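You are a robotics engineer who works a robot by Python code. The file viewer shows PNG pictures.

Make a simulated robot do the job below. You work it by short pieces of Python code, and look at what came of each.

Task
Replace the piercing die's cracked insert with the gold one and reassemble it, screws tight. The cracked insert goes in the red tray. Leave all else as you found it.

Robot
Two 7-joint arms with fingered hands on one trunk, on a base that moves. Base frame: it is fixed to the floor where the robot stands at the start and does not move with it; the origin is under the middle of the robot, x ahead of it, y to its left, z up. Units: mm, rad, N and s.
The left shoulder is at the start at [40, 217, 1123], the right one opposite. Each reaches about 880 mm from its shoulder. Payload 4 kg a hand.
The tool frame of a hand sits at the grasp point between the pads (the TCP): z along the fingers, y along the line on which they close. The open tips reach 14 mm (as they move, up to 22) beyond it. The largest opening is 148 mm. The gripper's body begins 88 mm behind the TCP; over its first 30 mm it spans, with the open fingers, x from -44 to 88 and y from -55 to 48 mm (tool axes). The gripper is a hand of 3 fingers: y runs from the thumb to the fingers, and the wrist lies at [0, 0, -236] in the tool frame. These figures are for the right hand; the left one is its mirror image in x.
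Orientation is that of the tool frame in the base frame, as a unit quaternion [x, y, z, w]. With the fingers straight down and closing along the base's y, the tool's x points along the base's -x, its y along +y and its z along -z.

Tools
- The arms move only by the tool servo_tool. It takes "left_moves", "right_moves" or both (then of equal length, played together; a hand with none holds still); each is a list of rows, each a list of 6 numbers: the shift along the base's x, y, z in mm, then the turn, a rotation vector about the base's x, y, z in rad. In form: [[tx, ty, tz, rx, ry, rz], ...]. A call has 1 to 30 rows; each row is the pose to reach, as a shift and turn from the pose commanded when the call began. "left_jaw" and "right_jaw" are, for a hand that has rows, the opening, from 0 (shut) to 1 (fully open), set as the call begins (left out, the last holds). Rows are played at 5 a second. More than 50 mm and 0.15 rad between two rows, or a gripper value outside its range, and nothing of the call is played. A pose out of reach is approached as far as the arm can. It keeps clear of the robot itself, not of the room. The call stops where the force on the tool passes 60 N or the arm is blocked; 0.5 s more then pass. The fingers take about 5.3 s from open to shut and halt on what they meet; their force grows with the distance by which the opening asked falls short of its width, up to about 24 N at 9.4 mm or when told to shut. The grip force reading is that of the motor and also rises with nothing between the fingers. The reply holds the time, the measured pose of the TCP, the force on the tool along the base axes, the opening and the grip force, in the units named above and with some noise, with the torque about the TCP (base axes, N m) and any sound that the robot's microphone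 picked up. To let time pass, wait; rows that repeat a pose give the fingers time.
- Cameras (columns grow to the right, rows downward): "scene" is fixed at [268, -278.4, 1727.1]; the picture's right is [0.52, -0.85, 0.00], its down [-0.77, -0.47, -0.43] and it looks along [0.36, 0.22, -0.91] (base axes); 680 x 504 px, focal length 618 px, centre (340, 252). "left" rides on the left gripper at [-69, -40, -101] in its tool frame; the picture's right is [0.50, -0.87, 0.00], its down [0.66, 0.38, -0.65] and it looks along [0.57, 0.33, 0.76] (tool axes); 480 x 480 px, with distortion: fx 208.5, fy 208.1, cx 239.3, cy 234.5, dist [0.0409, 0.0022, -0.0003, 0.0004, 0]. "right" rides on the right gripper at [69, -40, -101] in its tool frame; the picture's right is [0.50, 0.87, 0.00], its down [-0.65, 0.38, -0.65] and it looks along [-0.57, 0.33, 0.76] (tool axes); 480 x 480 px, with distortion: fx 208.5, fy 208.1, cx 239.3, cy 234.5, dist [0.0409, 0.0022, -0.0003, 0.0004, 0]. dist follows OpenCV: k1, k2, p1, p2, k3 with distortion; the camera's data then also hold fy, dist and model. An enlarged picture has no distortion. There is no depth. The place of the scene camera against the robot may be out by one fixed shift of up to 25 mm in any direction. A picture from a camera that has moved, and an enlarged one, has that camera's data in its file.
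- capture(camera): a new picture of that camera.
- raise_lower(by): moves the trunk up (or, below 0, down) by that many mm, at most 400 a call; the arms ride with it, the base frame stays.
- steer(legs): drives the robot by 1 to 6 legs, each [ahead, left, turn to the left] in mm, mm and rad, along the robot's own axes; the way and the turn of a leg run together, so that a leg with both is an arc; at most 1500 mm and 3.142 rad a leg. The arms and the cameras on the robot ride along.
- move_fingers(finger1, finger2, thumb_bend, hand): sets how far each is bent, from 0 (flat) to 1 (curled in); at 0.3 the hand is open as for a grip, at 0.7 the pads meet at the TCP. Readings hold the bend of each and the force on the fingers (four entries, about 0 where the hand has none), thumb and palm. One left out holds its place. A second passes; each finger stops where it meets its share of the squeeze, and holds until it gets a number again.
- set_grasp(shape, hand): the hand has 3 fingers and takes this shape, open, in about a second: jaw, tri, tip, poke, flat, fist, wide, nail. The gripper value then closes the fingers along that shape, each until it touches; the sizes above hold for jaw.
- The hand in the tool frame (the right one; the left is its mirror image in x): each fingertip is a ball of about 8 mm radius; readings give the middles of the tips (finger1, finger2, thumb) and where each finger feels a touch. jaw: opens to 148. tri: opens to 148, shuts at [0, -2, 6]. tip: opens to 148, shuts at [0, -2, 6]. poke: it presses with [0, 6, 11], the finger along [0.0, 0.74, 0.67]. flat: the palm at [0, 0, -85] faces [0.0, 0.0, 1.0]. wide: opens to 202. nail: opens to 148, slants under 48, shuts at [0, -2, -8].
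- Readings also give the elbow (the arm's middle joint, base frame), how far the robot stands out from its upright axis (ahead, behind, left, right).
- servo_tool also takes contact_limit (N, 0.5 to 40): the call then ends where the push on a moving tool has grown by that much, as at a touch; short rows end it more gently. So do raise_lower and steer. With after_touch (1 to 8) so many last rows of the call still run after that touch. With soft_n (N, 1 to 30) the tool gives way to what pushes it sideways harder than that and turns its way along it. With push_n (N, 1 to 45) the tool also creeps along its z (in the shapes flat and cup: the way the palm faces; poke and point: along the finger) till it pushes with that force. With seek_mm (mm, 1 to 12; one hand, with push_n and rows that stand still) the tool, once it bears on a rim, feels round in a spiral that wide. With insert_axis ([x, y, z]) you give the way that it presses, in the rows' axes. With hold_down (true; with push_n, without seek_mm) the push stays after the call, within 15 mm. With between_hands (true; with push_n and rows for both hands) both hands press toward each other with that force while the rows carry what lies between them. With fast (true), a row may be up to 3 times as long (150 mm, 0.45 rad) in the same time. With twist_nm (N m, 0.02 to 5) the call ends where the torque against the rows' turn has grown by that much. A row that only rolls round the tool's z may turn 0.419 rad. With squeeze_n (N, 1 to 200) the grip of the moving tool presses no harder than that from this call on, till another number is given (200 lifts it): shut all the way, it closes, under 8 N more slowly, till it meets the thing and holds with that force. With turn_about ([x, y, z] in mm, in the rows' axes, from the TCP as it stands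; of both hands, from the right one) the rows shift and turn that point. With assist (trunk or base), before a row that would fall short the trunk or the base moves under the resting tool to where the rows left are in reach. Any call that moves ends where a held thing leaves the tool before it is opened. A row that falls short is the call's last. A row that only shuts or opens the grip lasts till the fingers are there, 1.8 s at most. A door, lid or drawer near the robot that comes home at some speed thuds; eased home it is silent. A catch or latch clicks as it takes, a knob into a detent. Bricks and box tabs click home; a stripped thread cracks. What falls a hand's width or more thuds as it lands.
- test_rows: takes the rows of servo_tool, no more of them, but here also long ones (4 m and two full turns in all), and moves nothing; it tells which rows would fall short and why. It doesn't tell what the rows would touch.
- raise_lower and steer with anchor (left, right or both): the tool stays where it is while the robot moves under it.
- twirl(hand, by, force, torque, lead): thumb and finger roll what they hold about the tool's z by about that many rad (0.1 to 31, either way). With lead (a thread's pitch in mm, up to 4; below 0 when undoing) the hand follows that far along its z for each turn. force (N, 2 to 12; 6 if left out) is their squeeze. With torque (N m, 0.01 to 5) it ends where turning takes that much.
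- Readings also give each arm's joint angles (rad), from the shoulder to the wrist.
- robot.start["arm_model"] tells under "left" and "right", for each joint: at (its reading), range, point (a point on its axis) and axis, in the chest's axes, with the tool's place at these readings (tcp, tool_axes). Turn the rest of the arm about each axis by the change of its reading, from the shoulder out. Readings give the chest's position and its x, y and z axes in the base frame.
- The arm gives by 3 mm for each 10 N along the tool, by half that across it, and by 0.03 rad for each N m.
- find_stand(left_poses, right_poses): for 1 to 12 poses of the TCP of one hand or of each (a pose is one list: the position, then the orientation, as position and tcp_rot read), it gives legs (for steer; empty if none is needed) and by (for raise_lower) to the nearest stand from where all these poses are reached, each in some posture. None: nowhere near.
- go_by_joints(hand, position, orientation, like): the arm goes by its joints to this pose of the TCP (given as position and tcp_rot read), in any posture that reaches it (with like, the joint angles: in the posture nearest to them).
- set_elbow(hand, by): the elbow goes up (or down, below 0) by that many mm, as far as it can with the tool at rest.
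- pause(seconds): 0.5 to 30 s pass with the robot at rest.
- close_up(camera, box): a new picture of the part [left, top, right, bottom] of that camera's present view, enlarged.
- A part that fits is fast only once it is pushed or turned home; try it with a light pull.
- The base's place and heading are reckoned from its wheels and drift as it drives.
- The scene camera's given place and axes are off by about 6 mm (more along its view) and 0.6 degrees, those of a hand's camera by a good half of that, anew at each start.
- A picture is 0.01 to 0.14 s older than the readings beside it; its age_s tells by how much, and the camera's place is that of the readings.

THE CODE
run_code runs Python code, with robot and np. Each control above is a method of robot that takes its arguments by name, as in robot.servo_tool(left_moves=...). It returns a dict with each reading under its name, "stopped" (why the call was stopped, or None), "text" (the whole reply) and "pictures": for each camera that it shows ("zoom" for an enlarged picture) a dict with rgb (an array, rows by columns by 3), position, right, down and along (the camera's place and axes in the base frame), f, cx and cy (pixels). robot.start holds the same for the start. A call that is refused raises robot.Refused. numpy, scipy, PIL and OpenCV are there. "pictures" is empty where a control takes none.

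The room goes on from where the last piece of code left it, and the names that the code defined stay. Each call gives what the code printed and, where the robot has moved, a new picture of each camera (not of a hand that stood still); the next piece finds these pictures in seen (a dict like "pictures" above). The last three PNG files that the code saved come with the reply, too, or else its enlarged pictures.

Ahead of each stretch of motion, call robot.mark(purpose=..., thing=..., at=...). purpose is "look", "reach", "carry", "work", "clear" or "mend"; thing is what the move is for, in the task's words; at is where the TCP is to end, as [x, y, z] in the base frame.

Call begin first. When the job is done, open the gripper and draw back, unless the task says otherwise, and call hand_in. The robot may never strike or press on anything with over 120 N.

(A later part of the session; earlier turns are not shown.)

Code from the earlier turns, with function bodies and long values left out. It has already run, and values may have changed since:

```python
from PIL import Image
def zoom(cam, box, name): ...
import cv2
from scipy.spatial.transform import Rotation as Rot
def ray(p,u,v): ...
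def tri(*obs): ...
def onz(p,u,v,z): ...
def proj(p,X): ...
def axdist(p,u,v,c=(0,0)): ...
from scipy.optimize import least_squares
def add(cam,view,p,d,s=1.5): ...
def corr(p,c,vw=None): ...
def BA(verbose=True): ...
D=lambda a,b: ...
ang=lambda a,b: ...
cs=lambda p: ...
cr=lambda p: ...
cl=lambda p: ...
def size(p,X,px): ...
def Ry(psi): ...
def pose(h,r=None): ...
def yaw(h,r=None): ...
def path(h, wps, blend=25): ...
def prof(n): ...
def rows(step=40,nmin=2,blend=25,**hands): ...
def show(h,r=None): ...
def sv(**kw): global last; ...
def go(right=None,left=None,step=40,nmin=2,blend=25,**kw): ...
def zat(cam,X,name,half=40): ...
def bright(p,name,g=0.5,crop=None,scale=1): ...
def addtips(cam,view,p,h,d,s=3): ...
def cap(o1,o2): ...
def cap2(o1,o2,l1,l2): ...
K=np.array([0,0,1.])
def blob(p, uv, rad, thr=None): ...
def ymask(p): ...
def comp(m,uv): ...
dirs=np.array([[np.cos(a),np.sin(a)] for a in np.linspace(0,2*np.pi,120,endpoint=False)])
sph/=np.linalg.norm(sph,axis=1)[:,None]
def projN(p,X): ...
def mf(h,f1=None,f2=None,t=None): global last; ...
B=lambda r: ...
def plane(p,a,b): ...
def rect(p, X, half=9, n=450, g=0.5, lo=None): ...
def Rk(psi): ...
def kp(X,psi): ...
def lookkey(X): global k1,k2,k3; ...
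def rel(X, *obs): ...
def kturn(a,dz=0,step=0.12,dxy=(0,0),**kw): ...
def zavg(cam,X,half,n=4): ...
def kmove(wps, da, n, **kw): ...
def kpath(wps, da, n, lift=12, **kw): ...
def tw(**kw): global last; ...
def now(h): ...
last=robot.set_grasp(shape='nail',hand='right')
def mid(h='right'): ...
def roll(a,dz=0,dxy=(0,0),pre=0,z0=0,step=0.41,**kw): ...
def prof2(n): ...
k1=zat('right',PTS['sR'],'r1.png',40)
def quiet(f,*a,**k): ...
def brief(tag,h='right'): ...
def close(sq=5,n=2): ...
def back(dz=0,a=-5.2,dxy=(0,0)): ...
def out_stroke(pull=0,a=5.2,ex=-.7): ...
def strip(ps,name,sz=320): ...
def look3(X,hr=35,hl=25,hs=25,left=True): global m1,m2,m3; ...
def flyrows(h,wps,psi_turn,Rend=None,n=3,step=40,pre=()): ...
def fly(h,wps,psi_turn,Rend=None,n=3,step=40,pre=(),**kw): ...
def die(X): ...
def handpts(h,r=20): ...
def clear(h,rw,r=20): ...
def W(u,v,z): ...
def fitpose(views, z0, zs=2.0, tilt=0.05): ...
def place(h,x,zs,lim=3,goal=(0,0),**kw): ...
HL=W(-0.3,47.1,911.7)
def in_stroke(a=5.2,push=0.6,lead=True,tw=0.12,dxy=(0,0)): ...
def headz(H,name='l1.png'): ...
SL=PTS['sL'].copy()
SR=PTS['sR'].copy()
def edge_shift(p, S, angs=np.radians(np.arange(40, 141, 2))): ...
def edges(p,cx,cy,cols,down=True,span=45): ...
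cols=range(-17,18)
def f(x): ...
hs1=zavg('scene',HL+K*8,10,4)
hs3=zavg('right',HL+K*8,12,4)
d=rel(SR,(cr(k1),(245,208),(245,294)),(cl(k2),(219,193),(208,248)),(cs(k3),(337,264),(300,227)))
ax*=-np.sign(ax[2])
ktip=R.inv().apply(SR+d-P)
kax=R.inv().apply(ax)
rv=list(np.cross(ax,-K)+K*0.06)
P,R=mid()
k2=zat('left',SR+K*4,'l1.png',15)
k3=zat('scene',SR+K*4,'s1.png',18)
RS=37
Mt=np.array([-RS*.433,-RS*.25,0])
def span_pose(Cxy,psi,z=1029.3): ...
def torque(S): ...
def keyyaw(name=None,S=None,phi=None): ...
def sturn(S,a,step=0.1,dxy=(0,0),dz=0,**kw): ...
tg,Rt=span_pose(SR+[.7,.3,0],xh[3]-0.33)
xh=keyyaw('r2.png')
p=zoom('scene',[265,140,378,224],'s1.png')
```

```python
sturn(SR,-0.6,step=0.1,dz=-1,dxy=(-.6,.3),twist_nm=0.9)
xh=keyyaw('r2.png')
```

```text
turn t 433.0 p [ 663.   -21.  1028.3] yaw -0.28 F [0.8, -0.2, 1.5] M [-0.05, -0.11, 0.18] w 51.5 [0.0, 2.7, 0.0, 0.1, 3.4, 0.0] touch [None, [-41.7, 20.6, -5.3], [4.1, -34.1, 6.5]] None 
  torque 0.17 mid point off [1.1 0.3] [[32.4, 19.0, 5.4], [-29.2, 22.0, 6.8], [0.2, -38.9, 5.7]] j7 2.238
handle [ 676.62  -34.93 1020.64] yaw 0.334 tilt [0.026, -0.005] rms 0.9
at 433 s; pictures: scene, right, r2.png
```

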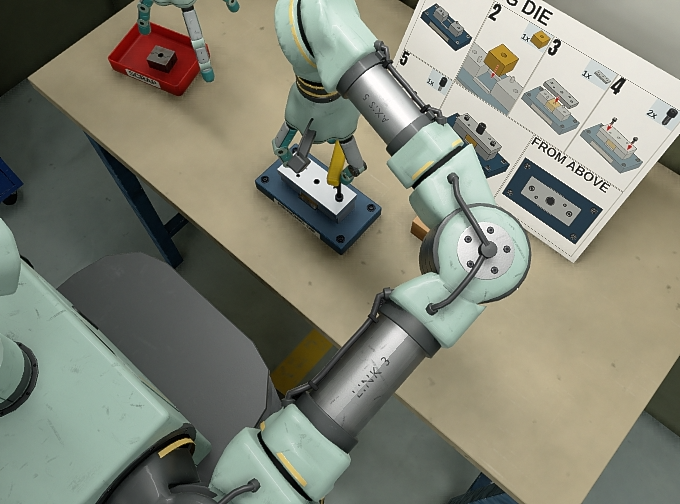

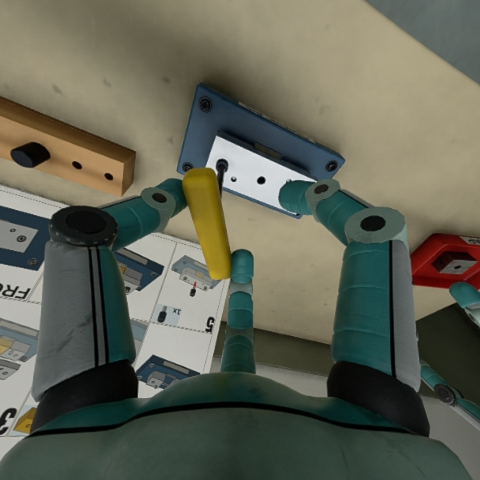

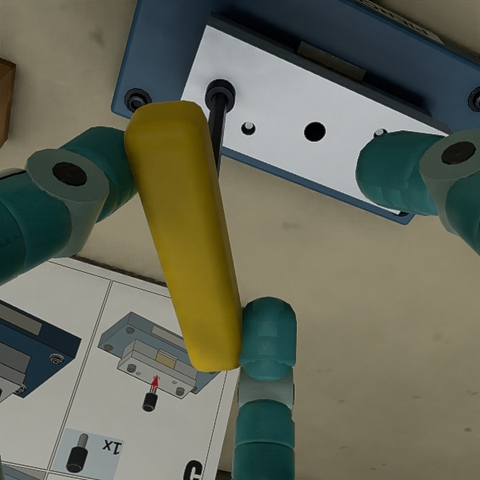

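```python
sturn(SR,-0.45,step=0.09,dz=3,dxy=(-1.5,-.6),twist_nm=0.9)
xh=keyyaw('r2.png')
p=zoom('scene',[265,140,378,224],'s1.png');print('R low %.2f'%edges(p,447,352,cols))
```

```text
turn t 434.7 p [ 668.1  -17.3 1030.5] yaw -0.71 F [0.2, -1.6, -3.7] M [-0.06, 0.14, 0.8] w 51.1 [0.0, 10.6, 0.0, 0.0, 12.2, 0.0] touch [None, [-42.1, 19.7, -3.2], [2.8, -33.6, 6.6]] None 
  torque 0.81 mid point off [-0.7 -0.1] [[32.4, 19.0, 5.4], [-32.7, 20.6, 5.1], [0.1, -38.8, 6.4]] j7 2.606
handle [ 675.47  -36.48 1021.29] yaw -0.101 tilt [0.032, -0.026] rms 1.3
R low 20.31
at 435 s; pictures: scene, right, r2.png, s1.png
```

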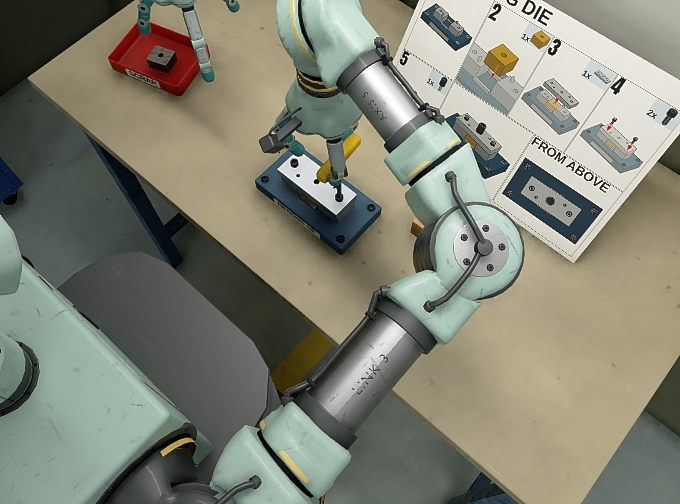

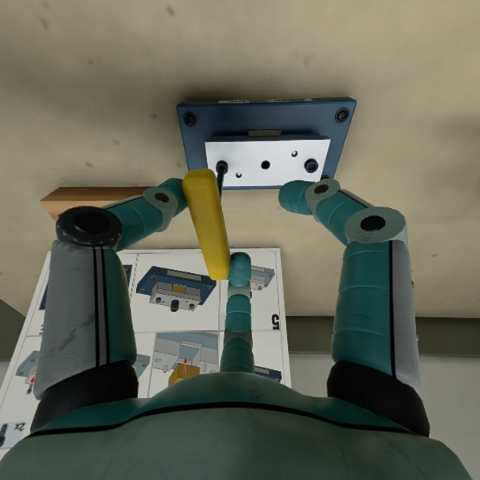

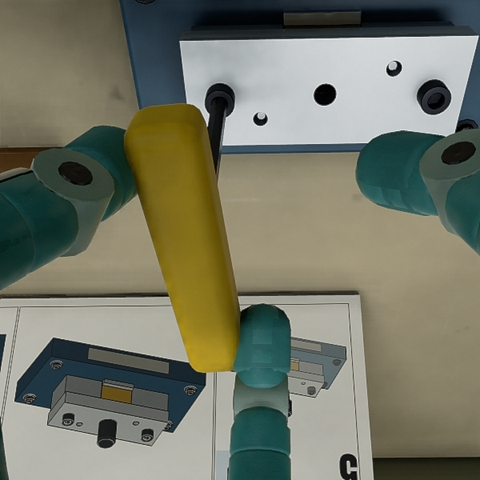

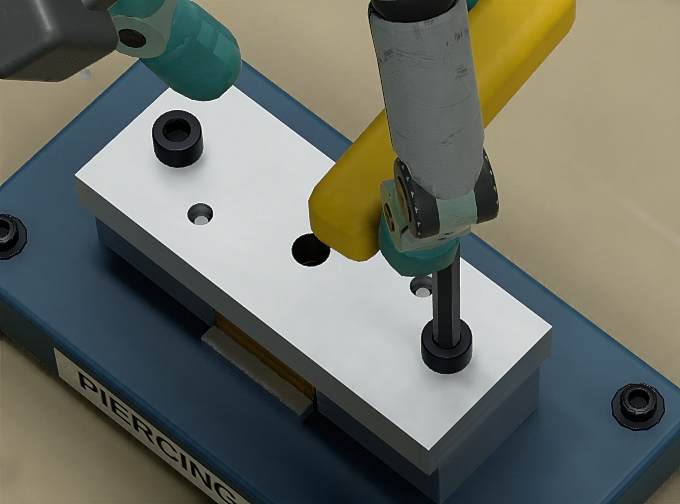

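```python
bd=zoom('right',[0,230,320,480],'board2.png')
sturn(SR,-0.3,step=0.075,dz=-2,dxy=(0,-.5),twist_nm=0.45)
xh=keyyaw('r2.png')
p=zoom('scene',[265,140,378,224],'s1.png');print('R low %.2f'%edges(p,447,352,cols))
```

```text
turn t 436.0 p [ 673.3  -16.7 1029.9] yaw -1.01 F [-1.1, -3.6, 0.3] M [-0.12, -0.08, 1.02] w 51.5 [0.0, 12.7, 0.0, 0.0, 15.8, 0.1] touch [None, [-40.5, 24.6, -5.0], [3.1, -35.6, 5.0]] None 
  torque 1.05 mid point off [-0.9 -0.6] [[32.4, 19.0, 5.4], [-29.3, 25.3, 5.9], [0.1, -38.9, 4.5]] j7 2.862
handle [ 641.94  -19.02 1065.3 ] yaw -0.292 tilt [-0.734, 1.252] rms 32.5
R low 20.33
at 436 s; pictures: scene, right, board2.png, r2.png, s1.png
```

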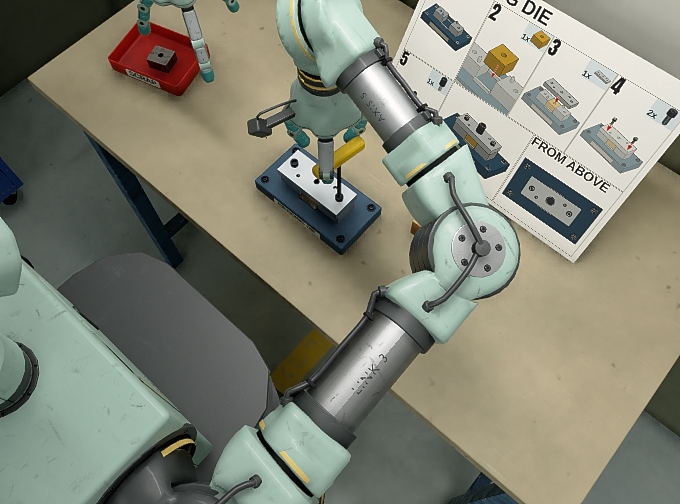

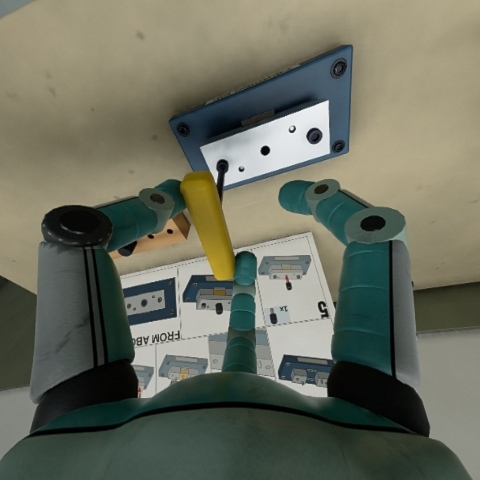

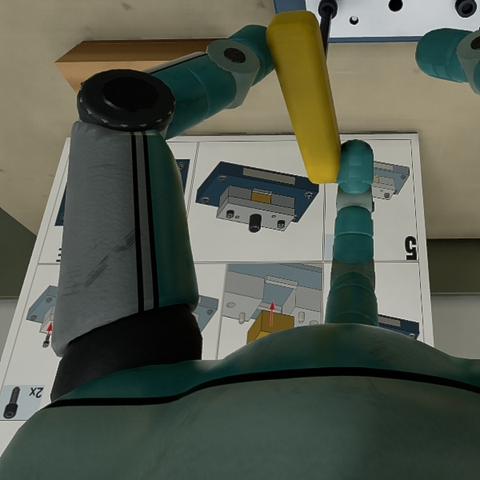

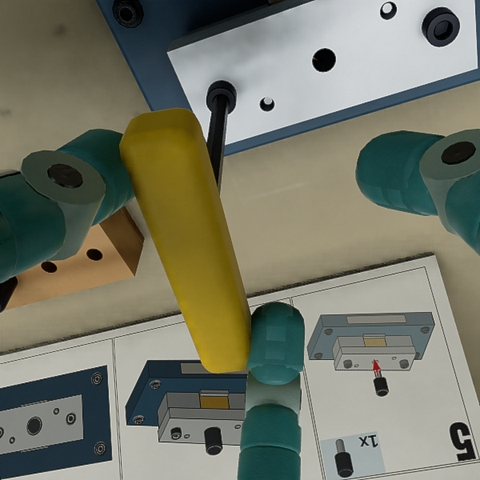

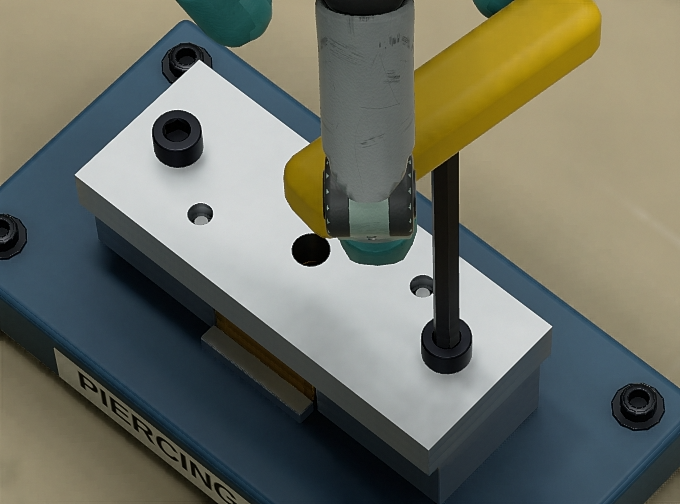

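```python
def ymask(p):
    h=cv2.cvtColor(p['rgb'],cv2.COLOR_RGB2HSV);m=((h[...,0]>22)&(h[...,0]<34)&(h[...,1]>150)&(h[...,2]>40)).astype(np.uint8)
    return cv2.morphologyEx(m,cv2.MORPH_OPEN,np.ones((3,3),np.uint8))
xh=keyyaw();phi=xh[3]+0.05
assert -0.45<phi<-0.15
robot.mark(purpose="reach", thing="hex key", at=[675,-35,1029])
def to_pinch(S,phi):
    w=[span_pose(S,phi-0.5),span_pose(S,phi-0.33),(np.r_[S[:2],1029.3]+Ry(phi).apply([0,2,0]),Ry(phi))]
    quiet(go,right=w,step=38,nmin=6,blend=5);brief('set')
to_pinch(SR,phi)
xh=keyyaw('r2.png');P,R=now('right');print(R.inv().apply(xh[:3]-P),last['right_fingertips'])
```

```text
handle [ 676.03  -36.53 1020.69] yaw -0.331 tilt [0.023, -0.033] rms 1.1
set t 438.2 p [ 676.2  -32.2 1029. ] yaw -0.31 F [-0.3, -0.5, -0.1] M [0.01, 0.0, -0.01] w 35.3 [0.1, 0.0, 0.0, 0.0, 0.0, 0.0] touch None stopped in row 8 (right hand): the held thing left the tool; the commanded pose is now the measured one ['stopped in row 8 (right hand): the held thing left the tool; the commanded pose is now the measured one']
handle [ 675.93  -34.5  1022.51] yaw -0.209 tilt [-0.011, -0.002] rms 0.5
[-0.39 -1.9   6.97] [[32.4, 19.0, 5.4], [-35.2, 22.0, 6.3], [-0.7, -19.1, 0.2]]
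at 438 s; pictures: scene, right, r2.png
```

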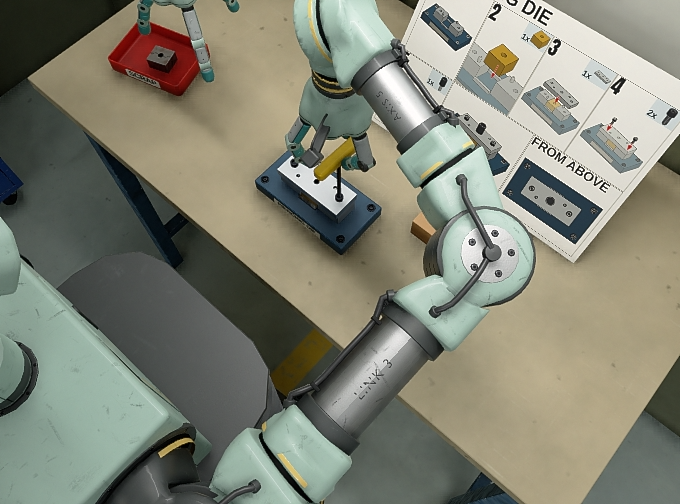

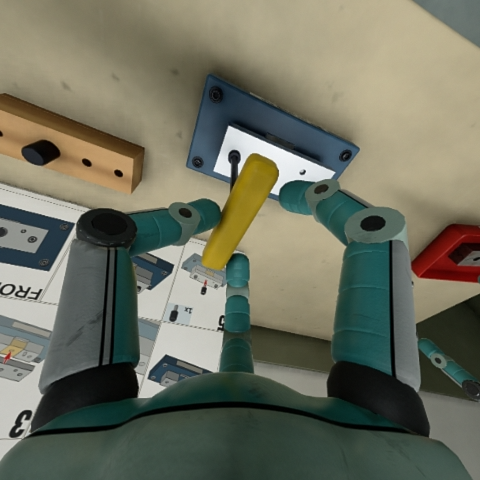

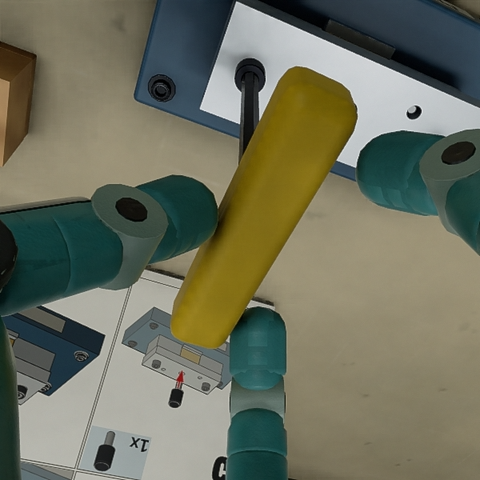

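```python
def pinch(S,xh):
    P,R=mid();tg=np.r_[(xh[:2]+(P-now('right')[0])[:2]),1029.3]+Ry(xh[3]).apply([0,.5,0])
    quiet(go,right=[(tg,Ry(xh[3]))],step=30,nmin=2);brief('align')
    quiet(mf,'right',B(36),B(36),B(19));brief('near');print(last['right_fingertips'])
pinch(SR,xh)
if abs(last['right_fingertips'][2][2]-6)<2.5:
    mf('right',B(24),B(24),B(8));xh=keyyaw('r2.png')
hh=zat('scene',SR+K*60,'s1.png',45);k2=zat('left',SR+K*4,'l1.png',15);bright(k2,'l1.png',.6)
```

```text
align t 439.3 p [ 674.8  -33.8 1030.3] yaw -0.21 F [0.6, 0.0, -0.8] M [0.03, 0.03, 0.01] w 35.3 [0.0, 0.0, 0.0, 0.1, 0.0, 0.0] touch None None 
near t 440.2 p [ 675.1  -34.1 1030.5] yaw -0.21 F [0.24, 0.21, -0.41] M [-0.03, 0.0, 0.0] w 35.2 [0.0, 0.0, 0.0, 0.1, 0.0, 0.0] touch None None 
[[32.4, 19.0, 5.4], [-31.6, 18.7, 5.9], [0.2, -18.7, 6.6]]
right t 441.4 stop None | p [676.0, -33.7, 1029.6] yaw -0.208 z [-0.002, 0.002] F [0.5, 1.0, 0.3] M [0.12, -0.04, 0.01] w 22.1 ff 16.2 [8.0, 8.1, 0.0, 0.0, 15.6, 0.1] bend [0.57, 0.57, 0.7] tips [[23.9, 19.4, 8.6], [-23.7, 20.9, 8.1], [0.1, -8.9, 5.2]] j [1.744, 0.164, -1.337, 1.501, -2.274, 2.327, 2.117]
['left_mean force: [-0.15, -0.01, -0.43]', 'right_mean force: [-0.13, -0.14, 1.09]', 'right_touch: [[23.5, 14.6, 7.8], [-24.2, 15.2, 7.5], [-0.6, -3.6, 6.5]]']
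handle [ 676.53  -27.5  1024.27] yaw -0.192 tilt [-0.045, 0.024] rms 0.5
at 441 s; pictures: scene, right, r2.png, s1.png, l1.png
```

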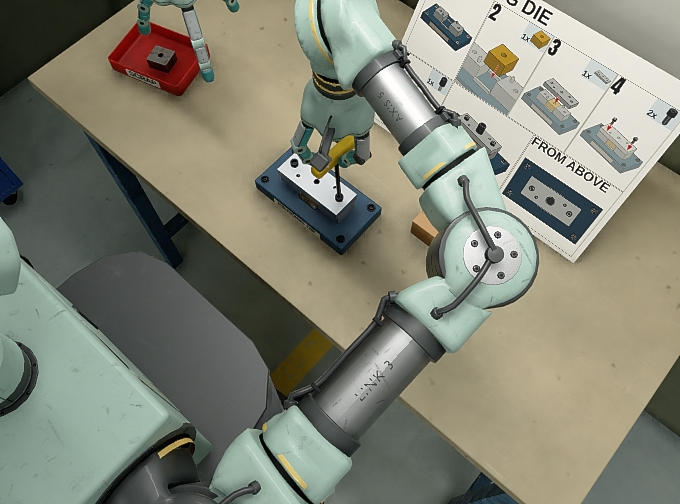

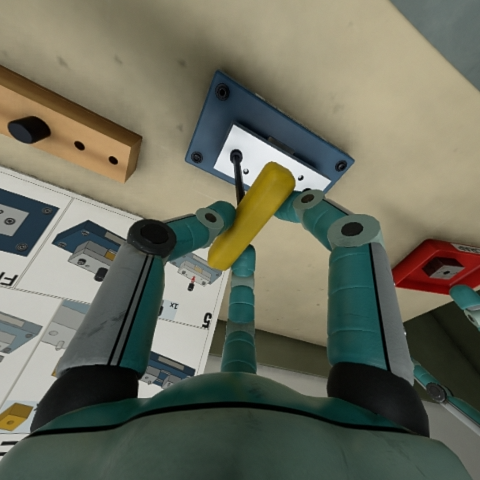

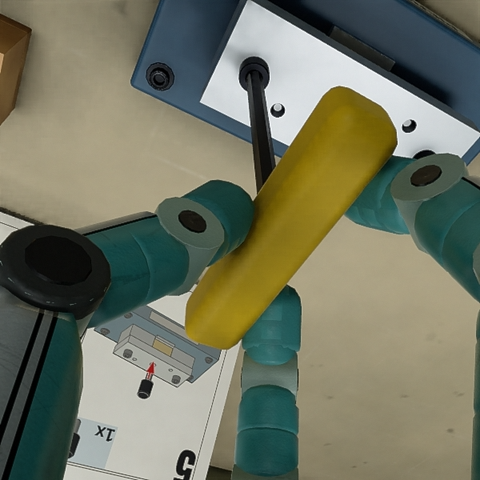

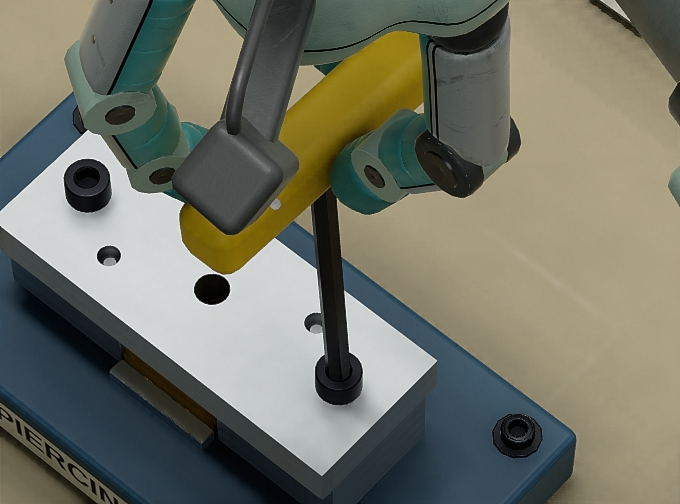

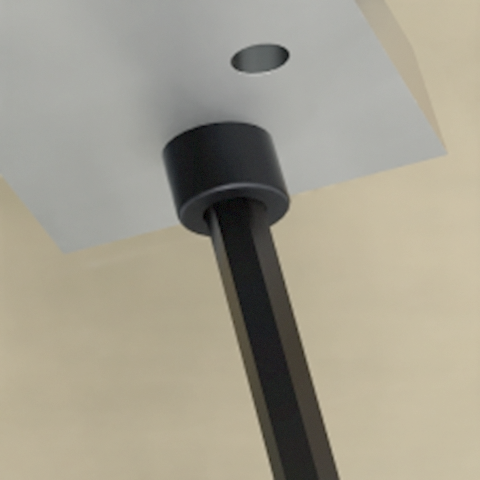

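```python
robot.mark(purpose="carry", thing="hex key to the left screw", at=[699,58,1028])
def withdraw(S,xh):
    e=np.array([np.cos(xh[3]),np.sin(xh[3]),0]);o=np.r_[S[:2]-xh[:2],0];rv=e*0.16+K*0.03
    sv(right_moves=[list(o*f+K*z)+list(rv*f) for f,z in ((.5,-.4),(1,-.8))])
    sv(right_moves=[[0,0,z,0,0,0] for z in (2,5,9,13,17)],contact_limit=7)
withdraw(SR,xh)
lookkey(SR+K*6);xh=keyyaw()
```

```text
right t 442.3 stop None | p [674.2, -40.3, 1029.4] yaw -0.179 z [0.03, 0.155] F [0.4, 0.8, 0.4] M [0.05, -0.03, 0.01] w 22.4 ff 17.2 [8.4, 8.4, 0.1, 0.1, 16.6, 0.0] bend [0.57, 0.57, 0.7] tips [[23.8, 21.6, 7.7], [-24.0, 21.3, 8.1], [-0.5, -6.4, 6.4]] j [1.649, 0.257, -1.21, 1.602, -2.253, 2.243, 2.154]
['right_touch: [[23.5, 15.1, 7.6], [-23.5, 16.0, 7.6], [0.1, -3.1, 6.3]]', "right joints allow a turn about the tool's z of: [1.222, -5.236]"]
right t 443.7 stop None | p [674.0, -42.3, 1046.5] yaw -0.179 z [0.03, 0.153] F [-0.7, -1.1, -1.1] M [-0.02, -0.01, 0.02] w 22.4 ff 17.2 [8.5, 8.7, 0.0, 0.0, 17.0, 0.0] bend [0.57, 0.57, 0.7] tips [[23.8, 21.6, 7.7], [-23.9, 21.3, 8.6], [-0.9, -6.9, 5.2]] j [1.688, 0.253, -1.21, 1.578, -2.236, 2.262, 2.135]
['right_touch: [[24.7, 16.5, 7.0], [-23.3, 16.0, 6.7], [-0.2, -1.2, 6.2]]', "right joints allow a turn about the tool's z of: [1.222, -5.236]"]
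tip [676.61 -39.79 927.1 ] [array([175.05, 247.46]), array([282.02, 265.62]), array([386.43, 253.14])]
handle [ 674.65  -33.92 1040.96] yaw -0.167 tilt [-0.028, 0.019] rms 0.4
at 444 s; pictures: scene, right, r1.png, l1.png, s1.png
```

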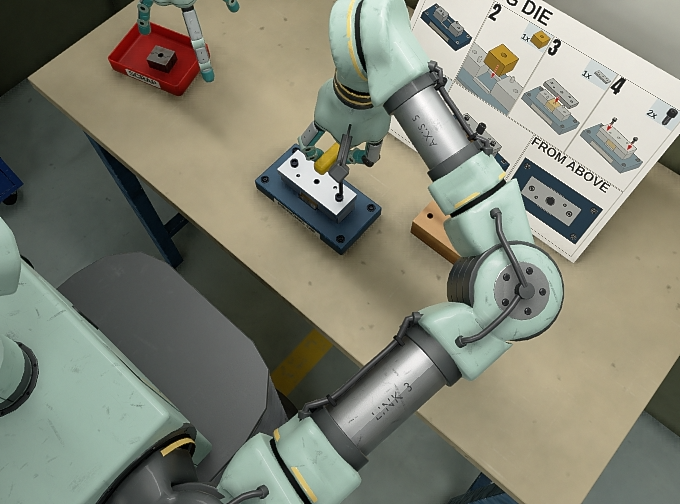

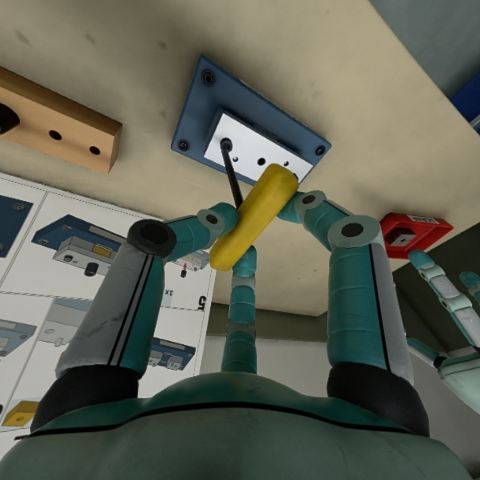

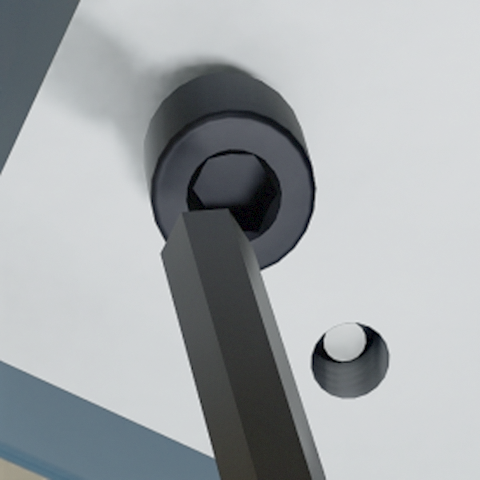

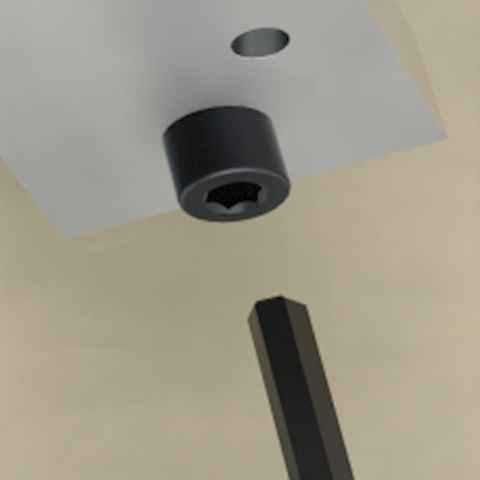

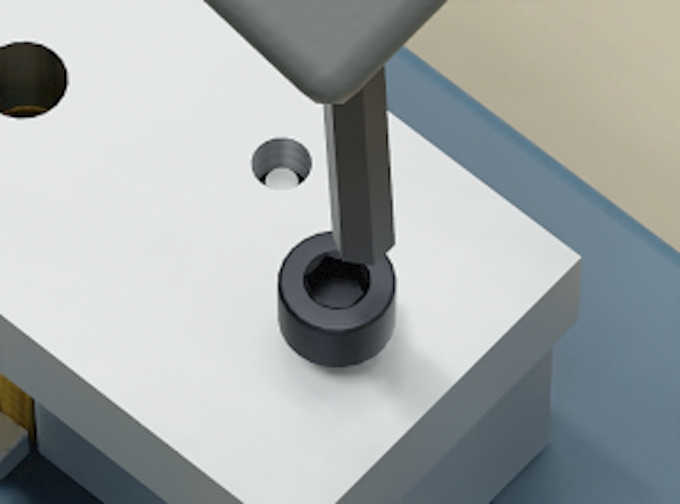

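```python
import inspect
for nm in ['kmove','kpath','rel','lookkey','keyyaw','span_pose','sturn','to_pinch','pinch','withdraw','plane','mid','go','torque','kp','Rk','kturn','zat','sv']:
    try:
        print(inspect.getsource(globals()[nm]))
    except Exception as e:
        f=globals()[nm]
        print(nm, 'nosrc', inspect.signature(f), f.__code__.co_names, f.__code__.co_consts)
d=rel(SR,(cr(k1),(233,194),(207,251)),(cl(k2),(235,195),(277,313)),(cs(k3),(337,278),(363,237)))
print(d, ktip, kax)
```

```text
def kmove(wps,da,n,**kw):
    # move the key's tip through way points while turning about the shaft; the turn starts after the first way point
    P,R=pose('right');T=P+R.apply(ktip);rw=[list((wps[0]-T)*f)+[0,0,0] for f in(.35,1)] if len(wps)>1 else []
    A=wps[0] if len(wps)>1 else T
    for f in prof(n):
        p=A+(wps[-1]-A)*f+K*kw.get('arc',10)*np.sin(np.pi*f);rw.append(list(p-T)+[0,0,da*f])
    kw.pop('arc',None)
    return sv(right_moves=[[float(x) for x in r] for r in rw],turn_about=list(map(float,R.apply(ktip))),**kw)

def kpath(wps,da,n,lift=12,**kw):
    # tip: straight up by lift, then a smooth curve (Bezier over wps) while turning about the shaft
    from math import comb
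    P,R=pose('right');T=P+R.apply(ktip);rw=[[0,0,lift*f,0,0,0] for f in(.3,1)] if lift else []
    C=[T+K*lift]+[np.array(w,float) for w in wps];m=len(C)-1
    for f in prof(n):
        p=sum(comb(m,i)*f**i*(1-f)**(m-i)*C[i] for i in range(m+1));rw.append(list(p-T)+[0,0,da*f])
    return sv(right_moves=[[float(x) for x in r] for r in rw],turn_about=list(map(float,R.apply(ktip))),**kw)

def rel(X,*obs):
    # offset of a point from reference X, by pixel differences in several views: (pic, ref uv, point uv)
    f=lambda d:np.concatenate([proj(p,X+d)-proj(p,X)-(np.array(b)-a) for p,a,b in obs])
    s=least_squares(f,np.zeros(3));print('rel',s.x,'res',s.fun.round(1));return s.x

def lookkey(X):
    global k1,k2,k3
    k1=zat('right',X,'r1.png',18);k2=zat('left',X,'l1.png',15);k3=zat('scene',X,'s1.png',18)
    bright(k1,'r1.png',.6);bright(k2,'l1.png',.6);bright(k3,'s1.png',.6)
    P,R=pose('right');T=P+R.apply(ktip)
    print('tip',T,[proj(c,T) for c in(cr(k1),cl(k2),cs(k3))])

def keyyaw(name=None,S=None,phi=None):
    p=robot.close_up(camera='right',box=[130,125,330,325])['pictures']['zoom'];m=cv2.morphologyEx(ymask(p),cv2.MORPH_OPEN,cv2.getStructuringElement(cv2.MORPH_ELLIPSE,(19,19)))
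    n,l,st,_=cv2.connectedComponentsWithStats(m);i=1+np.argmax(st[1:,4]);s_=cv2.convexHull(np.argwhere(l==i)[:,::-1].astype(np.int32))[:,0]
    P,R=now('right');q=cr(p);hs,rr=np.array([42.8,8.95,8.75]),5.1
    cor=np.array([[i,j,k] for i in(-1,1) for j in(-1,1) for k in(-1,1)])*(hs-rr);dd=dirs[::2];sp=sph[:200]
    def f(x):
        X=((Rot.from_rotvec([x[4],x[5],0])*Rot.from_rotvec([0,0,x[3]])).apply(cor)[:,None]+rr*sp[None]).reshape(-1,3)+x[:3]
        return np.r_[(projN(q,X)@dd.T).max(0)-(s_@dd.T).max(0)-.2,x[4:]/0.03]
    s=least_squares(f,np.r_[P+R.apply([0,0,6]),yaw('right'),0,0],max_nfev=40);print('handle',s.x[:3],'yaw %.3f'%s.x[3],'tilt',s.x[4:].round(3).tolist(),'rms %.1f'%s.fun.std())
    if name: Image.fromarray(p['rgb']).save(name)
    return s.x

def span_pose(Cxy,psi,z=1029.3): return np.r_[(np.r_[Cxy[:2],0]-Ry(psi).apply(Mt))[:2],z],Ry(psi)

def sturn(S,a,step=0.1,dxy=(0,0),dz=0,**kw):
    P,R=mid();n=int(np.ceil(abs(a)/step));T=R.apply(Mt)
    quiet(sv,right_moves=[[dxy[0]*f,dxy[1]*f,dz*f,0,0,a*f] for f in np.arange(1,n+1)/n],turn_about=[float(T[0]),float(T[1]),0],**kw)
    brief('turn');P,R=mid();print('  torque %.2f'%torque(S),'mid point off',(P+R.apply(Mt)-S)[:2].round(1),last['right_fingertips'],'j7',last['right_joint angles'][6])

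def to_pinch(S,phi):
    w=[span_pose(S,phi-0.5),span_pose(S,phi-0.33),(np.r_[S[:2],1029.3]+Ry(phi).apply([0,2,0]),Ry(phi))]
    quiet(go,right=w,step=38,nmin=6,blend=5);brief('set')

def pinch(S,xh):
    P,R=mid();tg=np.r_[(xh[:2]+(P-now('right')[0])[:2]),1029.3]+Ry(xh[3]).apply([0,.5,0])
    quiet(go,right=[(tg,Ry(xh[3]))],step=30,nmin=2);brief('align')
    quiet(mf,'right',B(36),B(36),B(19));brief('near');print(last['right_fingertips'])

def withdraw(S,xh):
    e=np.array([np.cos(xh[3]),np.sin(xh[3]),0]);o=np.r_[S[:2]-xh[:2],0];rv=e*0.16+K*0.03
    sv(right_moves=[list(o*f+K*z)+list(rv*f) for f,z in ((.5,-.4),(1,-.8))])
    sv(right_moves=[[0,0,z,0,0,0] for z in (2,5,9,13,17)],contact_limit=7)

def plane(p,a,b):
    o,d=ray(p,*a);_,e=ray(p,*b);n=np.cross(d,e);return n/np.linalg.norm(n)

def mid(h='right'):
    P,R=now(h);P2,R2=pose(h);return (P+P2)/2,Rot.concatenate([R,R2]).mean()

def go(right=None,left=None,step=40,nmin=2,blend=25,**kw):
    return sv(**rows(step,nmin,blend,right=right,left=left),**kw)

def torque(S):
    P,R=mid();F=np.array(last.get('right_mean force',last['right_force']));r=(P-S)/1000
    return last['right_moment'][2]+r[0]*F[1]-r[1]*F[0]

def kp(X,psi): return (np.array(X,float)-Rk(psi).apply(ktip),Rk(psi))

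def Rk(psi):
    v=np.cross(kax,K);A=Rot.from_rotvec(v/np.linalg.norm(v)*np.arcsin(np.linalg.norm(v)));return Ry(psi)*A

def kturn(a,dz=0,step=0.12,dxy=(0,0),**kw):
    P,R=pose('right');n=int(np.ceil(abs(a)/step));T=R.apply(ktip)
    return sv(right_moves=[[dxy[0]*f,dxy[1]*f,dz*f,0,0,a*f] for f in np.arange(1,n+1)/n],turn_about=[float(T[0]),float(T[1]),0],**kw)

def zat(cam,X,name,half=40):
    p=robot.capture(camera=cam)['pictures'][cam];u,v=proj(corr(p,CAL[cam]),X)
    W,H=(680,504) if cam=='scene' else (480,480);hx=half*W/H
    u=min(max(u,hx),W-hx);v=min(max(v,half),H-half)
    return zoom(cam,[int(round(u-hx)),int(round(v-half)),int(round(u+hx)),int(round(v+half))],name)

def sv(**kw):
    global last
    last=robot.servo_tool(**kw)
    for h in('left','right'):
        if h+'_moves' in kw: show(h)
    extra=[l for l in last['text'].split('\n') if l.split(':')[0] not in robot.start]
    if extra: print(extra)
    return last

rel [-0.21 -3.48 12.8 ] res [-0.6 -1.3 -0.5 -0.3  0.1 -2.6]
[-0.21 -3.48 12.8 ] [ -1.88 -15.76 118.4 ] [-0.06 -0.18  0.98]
at 444 s; pictures: none, as the robot has not moved
```

```python
N=np.array([plane(cr(k1),(207,251),(272,478)),plane(cl(k2),(277,313),(321,478)),plane(cs(k3),(363,237),(355,105))])
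u_,s_,vt=np.linalg.svd(N);ax=vt[-1];ax=ax*np.sign(-ax[2]);print(s_,ax.round(4).tolist())
P,R=mid();ktip_n=R.inv().apply(SR+d-P);kax_n=R.inv().apply(ax);print(ktip_n,kax_n.round(3).tolist())
xh=keyyaw('r2.png')
T=SR+d;v=T-xh[:3];print('axis from handle',(v/np.linalg.norm(v)).round(4).tolist(),np.linalg.norm(v))
print(pose('right')[0],now('right')[0],yaw('right'))
print(last['right_joint angles'])
bright(k1,'r1.png',.6);bright(k2,'l1.png',.6)
```

```text
[1.66 0.51 0.  ] [-0.0028, -0.0402, -0.9992]
[  0.18 -13.99 113.12] [-0.002, -0.196, 0.981]
handle [ 674.66  -33.91 1040.93] yaw -0.167 tilt [-0.028, 0.019] rms 0.4
axis from handle [-0.001, -0.0387, -0.9993] 108.49893701125036
[ 674.   -42.3 1046.5] [ 673.61  -41.57 1046.35] -0.1786175575739715
[1.688, 0.253, -1.21, 1.578, -2.236, 2.262, 2.135]
at 444 s; pictures: r2.png, r1.png, l1.png
```

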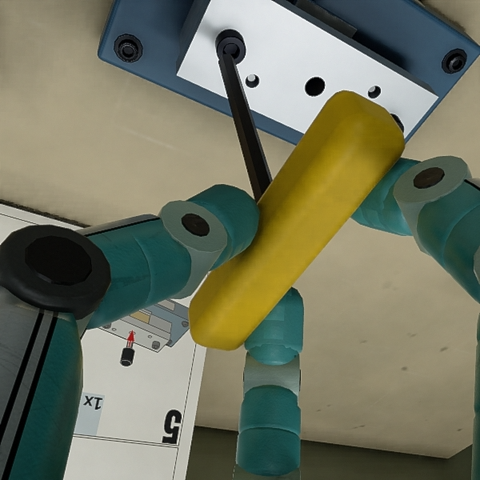

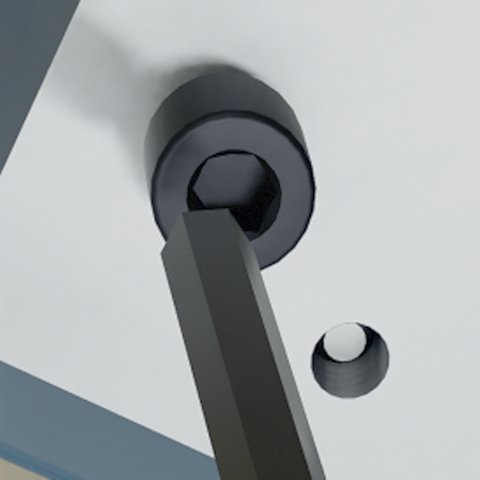

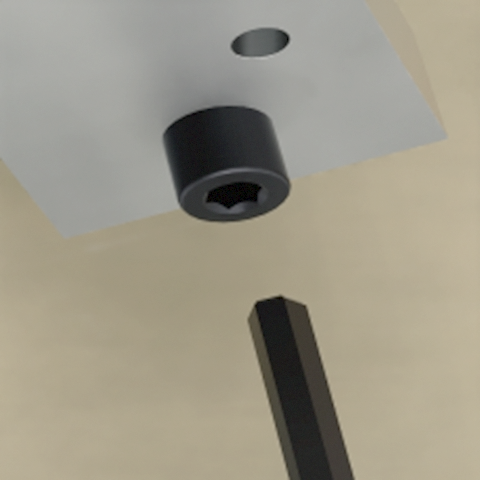

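```python
ktip,kax=ktip_n,kax_n
def kfly(wps,da,n,arc=0,**kw):
    # tip along a Bezier, shaft brought plumb and turned by da on the way
    from math import comb
    P,R=mid();T=P+R.apply(ktip);rv=np.cross(R.apply(kax),-K)
    C=[T]+[np.array(w,float) for w in wps];m=len(C)-1;rw=[]
    for f in prof(n):
        p=sum(comb(m,i)*f**i*(1-f)**(m-i)*C[i] for i in range(m+1))+K*arc*np.sin(np.pi*f)
        rw.append(list(p-T)+list((Rot.from_rotvec(K*da*f)*Rot.from_rotvec(rv*f)).as_rotvec()))
    return sv(right_moves=[[float(x) for x in r] for r in rw],turn_about=list(map(float,R.apply(ktip))),**kw)
robot.mark(purpose='carry',thing='hex key to the left screw',at=[float(x) for x in kp(SL+K*7,1.5)[0]])
kfly([SL+K*7],1.517+0.167,15,arc=8)
lookkey(SL+K*4);xh=keyyaw()
```

```text
right t 447.2 stop None | p [700.7, 58.1, 1041.7] yaw 1.505 z [-0.201, 0.011] F [0.1, 0.3, -0.3] M [-0.01, -0.01, -0.03] w 22.4 ff 17.1 [8.5, 8.6, 0.0, 0.0, 17.1, 0.0] bend [0.57, 0.57, 0.7] tips [[23.8, 21.6, 7.7], [-23.9, 21.3, 8.6], [-0.9, -6.9, 5.2]] j [1.904, -0.197, -1.639, 0.855, -1.887, 2.258, 0.161]
['right_touch: [[23.8, 16.1, 6.7], [-24.2, 16.2, 7.1], [0.1, -2.0, 6.0]]', "right joints allow a turn about the tool's z of: [3.142, -3.142]"]
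tip [691.63  58.24 928.08] [array([235.89, 255.17]), array([256.85, 278.51]), array([342.86, 227.5 ])]
handle [ 693.33   57.86 1035.94] yaw 1.522 tilt [-0.021, -0.01] rms 0.4
at 447 s; pictures: scene, right, r1.png, l1.png, s1.png
```

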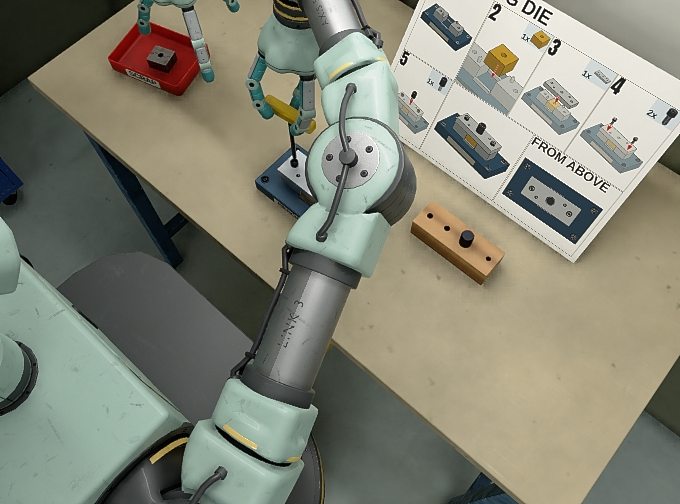

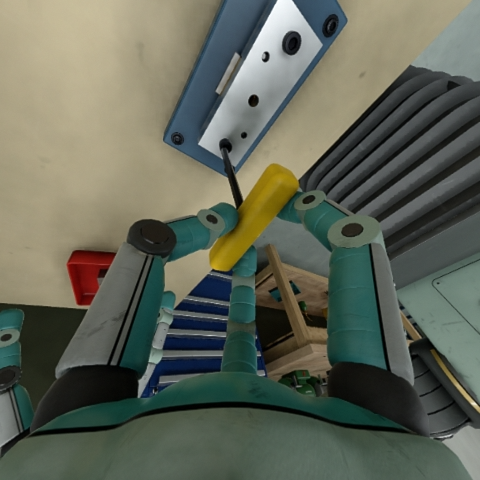

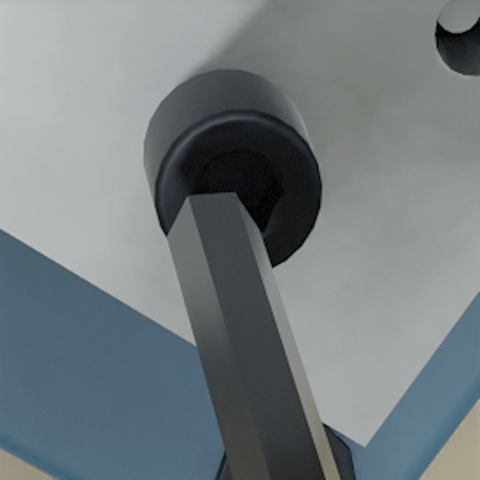

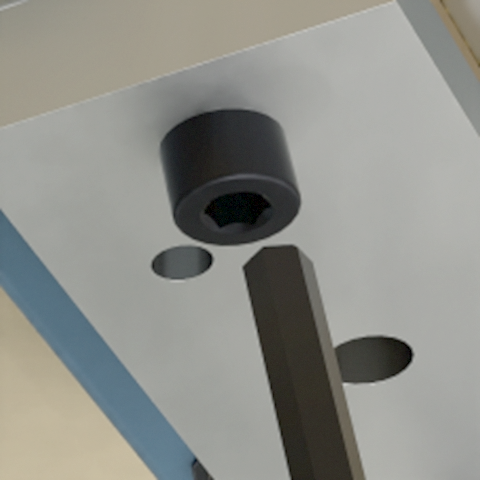

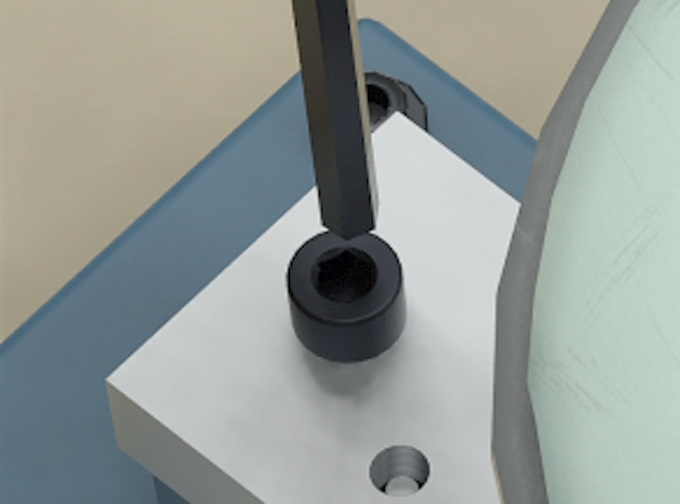

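```python
d=rel(SL,(cr(k1),(239,192),(214.5,235)),(cl(k2),(237.5,210),(278.5,264.5)),(cs(k3),(345,274),(349,213)))
N=np.array([plane(cr(k1),(214.5,235),(286,478)),plane(cl(k2),(278.5,264.5),(328,478)),plane(cs(k3),(349,213),(324,2))])
u_,s_,vt=np.linalg.svd(N);ax=vt[-1];ax=ax*np.sign(-ax[2]);print(s_,ax.round(4).tolist())
for pts,c,z in (([(167,235),(189,194),(235,192),(262,235)],(214.5,235),SL[2]+d[2]),):
    O=onz(cr(k1),*c,z)
    for p in pts:
        v=onz(cr(k1),*p,z)-O;print('key corner',np.arctan2(v[1],v[0])%(np.pi/3),np.linalg.norm(v))
im=(255*(k3['rgb']/255.)**0.4).astype(np.uint8)[200:340,270:420];Image.fromarray(im).resize((900,840),Image.BICUBIC).save('s2.png')
im=(255*(k1['rgb']/255.)**0.35).astype(np.uint8)[100:300,140:340];Image.fromarray(im).resize((800,800),Image.BICUBIC).save('r2.png')
```

```text
rel [2.97 0.74 8.06] res [-1.  -1.4 -2.7  1.1  0.2 -1.2]
[1.41 1.01 0.  ] [0.0031, -0.0, -1.0]
key corner 0.38622816791274633 3.5564114534213567
key corner 0.43435337939357777 3.667405574072476
key corner 0.4952685916515487 3.542758099722343
key corner 0.3862281679127577 3.5787936430117755
at 447 s; pictures: s2.png, r2.png
```

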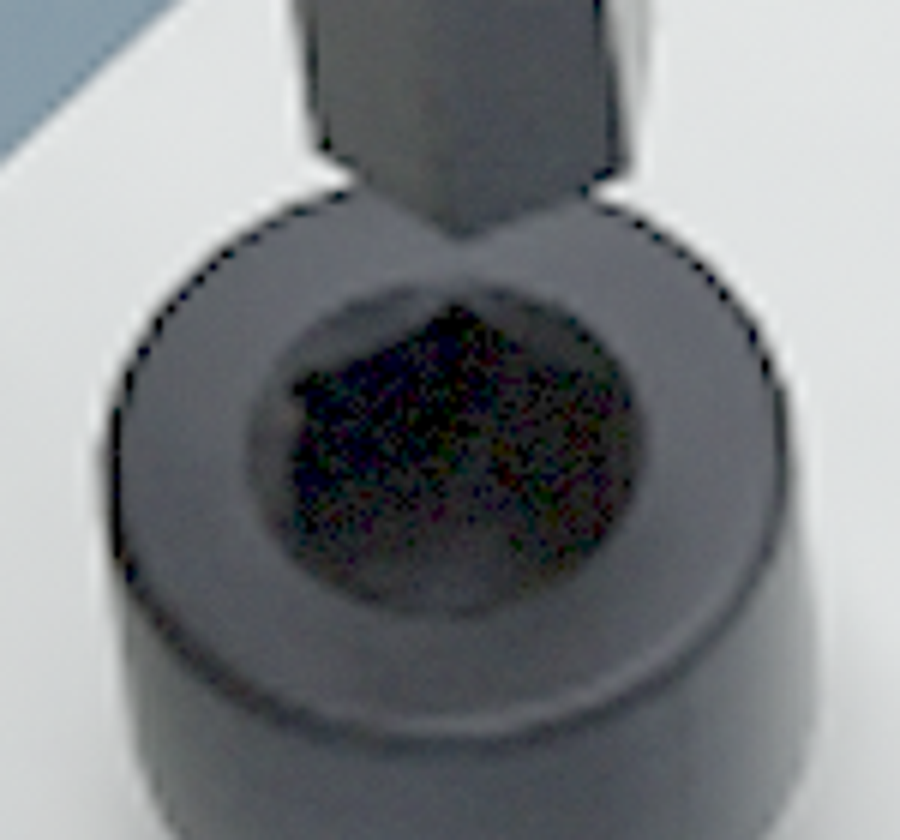

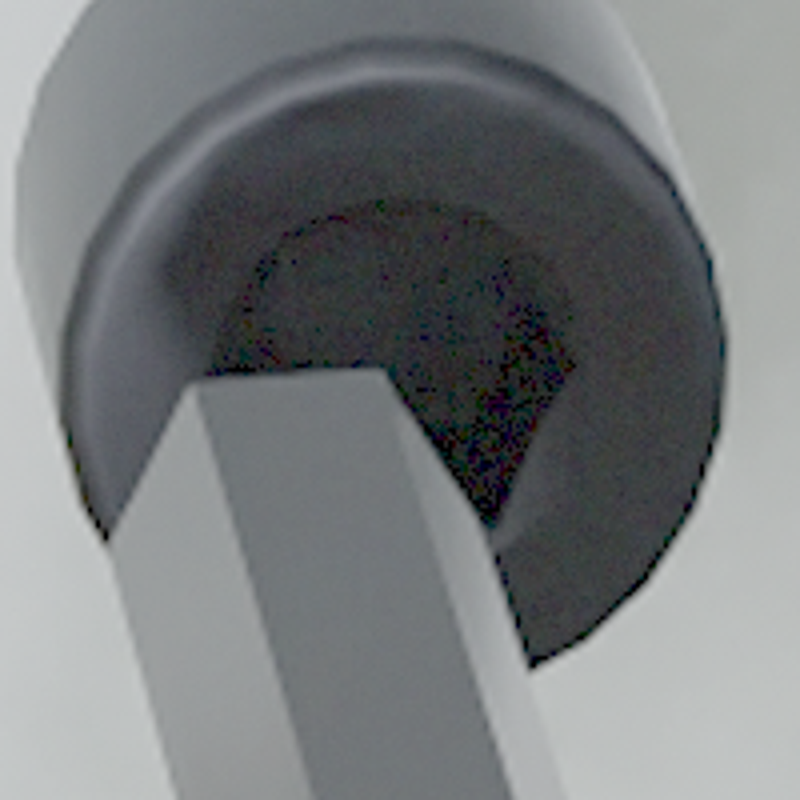

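```python
P,R=mid();ktip=R.inv().apply(SL+d-P);kax=R.inv().apply(ax)
robot.mark(purpose='work',thing='hex key into the left screw',at=[float(x) for x in P-d-K*4.5])
sv(right_moves=[[-d[0]*f,-d[1]*f,z,0,0,0] for f,z in ((.6,-1.5),(1,-3.5),(1,-5.5),(1,-7.5),(1,-9.5),(1,-11.5),(1,-13),(1,-14))],contact_limit=3.5)
lookkey(SL);xh=keyyaw()
```

```text
right t 449.5 stop stopped in row 8 (right hand): the force on the tool changed by as much as was asked; the commanded pose now lies on the row's line, as far along as the tool got | p [697.3, 57.6, 1028.6] yaw 1.505 z [-0.202, 0.012] F [-0.6, -0.3, 0.1] M [0.01, 0.02, 0.01] w 22.4 ff 17.0 [8.6, 8.6, 0.0, 0.0, 17.2, 0.0] bend [0.57, 0.57, 0.7] tips [[23.8, 21.6, 7.7], [-23.9, 21.3, 8.6], [-0.9, -6.9, 5.2]] j [1.878, -0.178, -1.625, 0.909, -1.892, 2.227, 0.213]
['right_touch: [[23.7, 16.3, 7.2], [-23.7, 16.2, 6.8], [-0.3, -1.8, 5.8]]', "right joints allow a turn about the tool's z of: [3.142, -3.142]", "stopped in row 8 (right hand): the force on the tool changed by as much as was asked; the commanded pose now lies on the row's line, as far along as the tool got"]
tip [690.    58.77 915.28] [array([244.14, 220.3 ]), array([216.47, 207.68]), array([331.78, 271.33])]
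handle [ 691.     58.47 1024.54] yaw 1.518 tilt [-0.018, -0.005] rms 0.3
at 450 s; pictures: scene, right, r1.png, l1.png, s1.png
```

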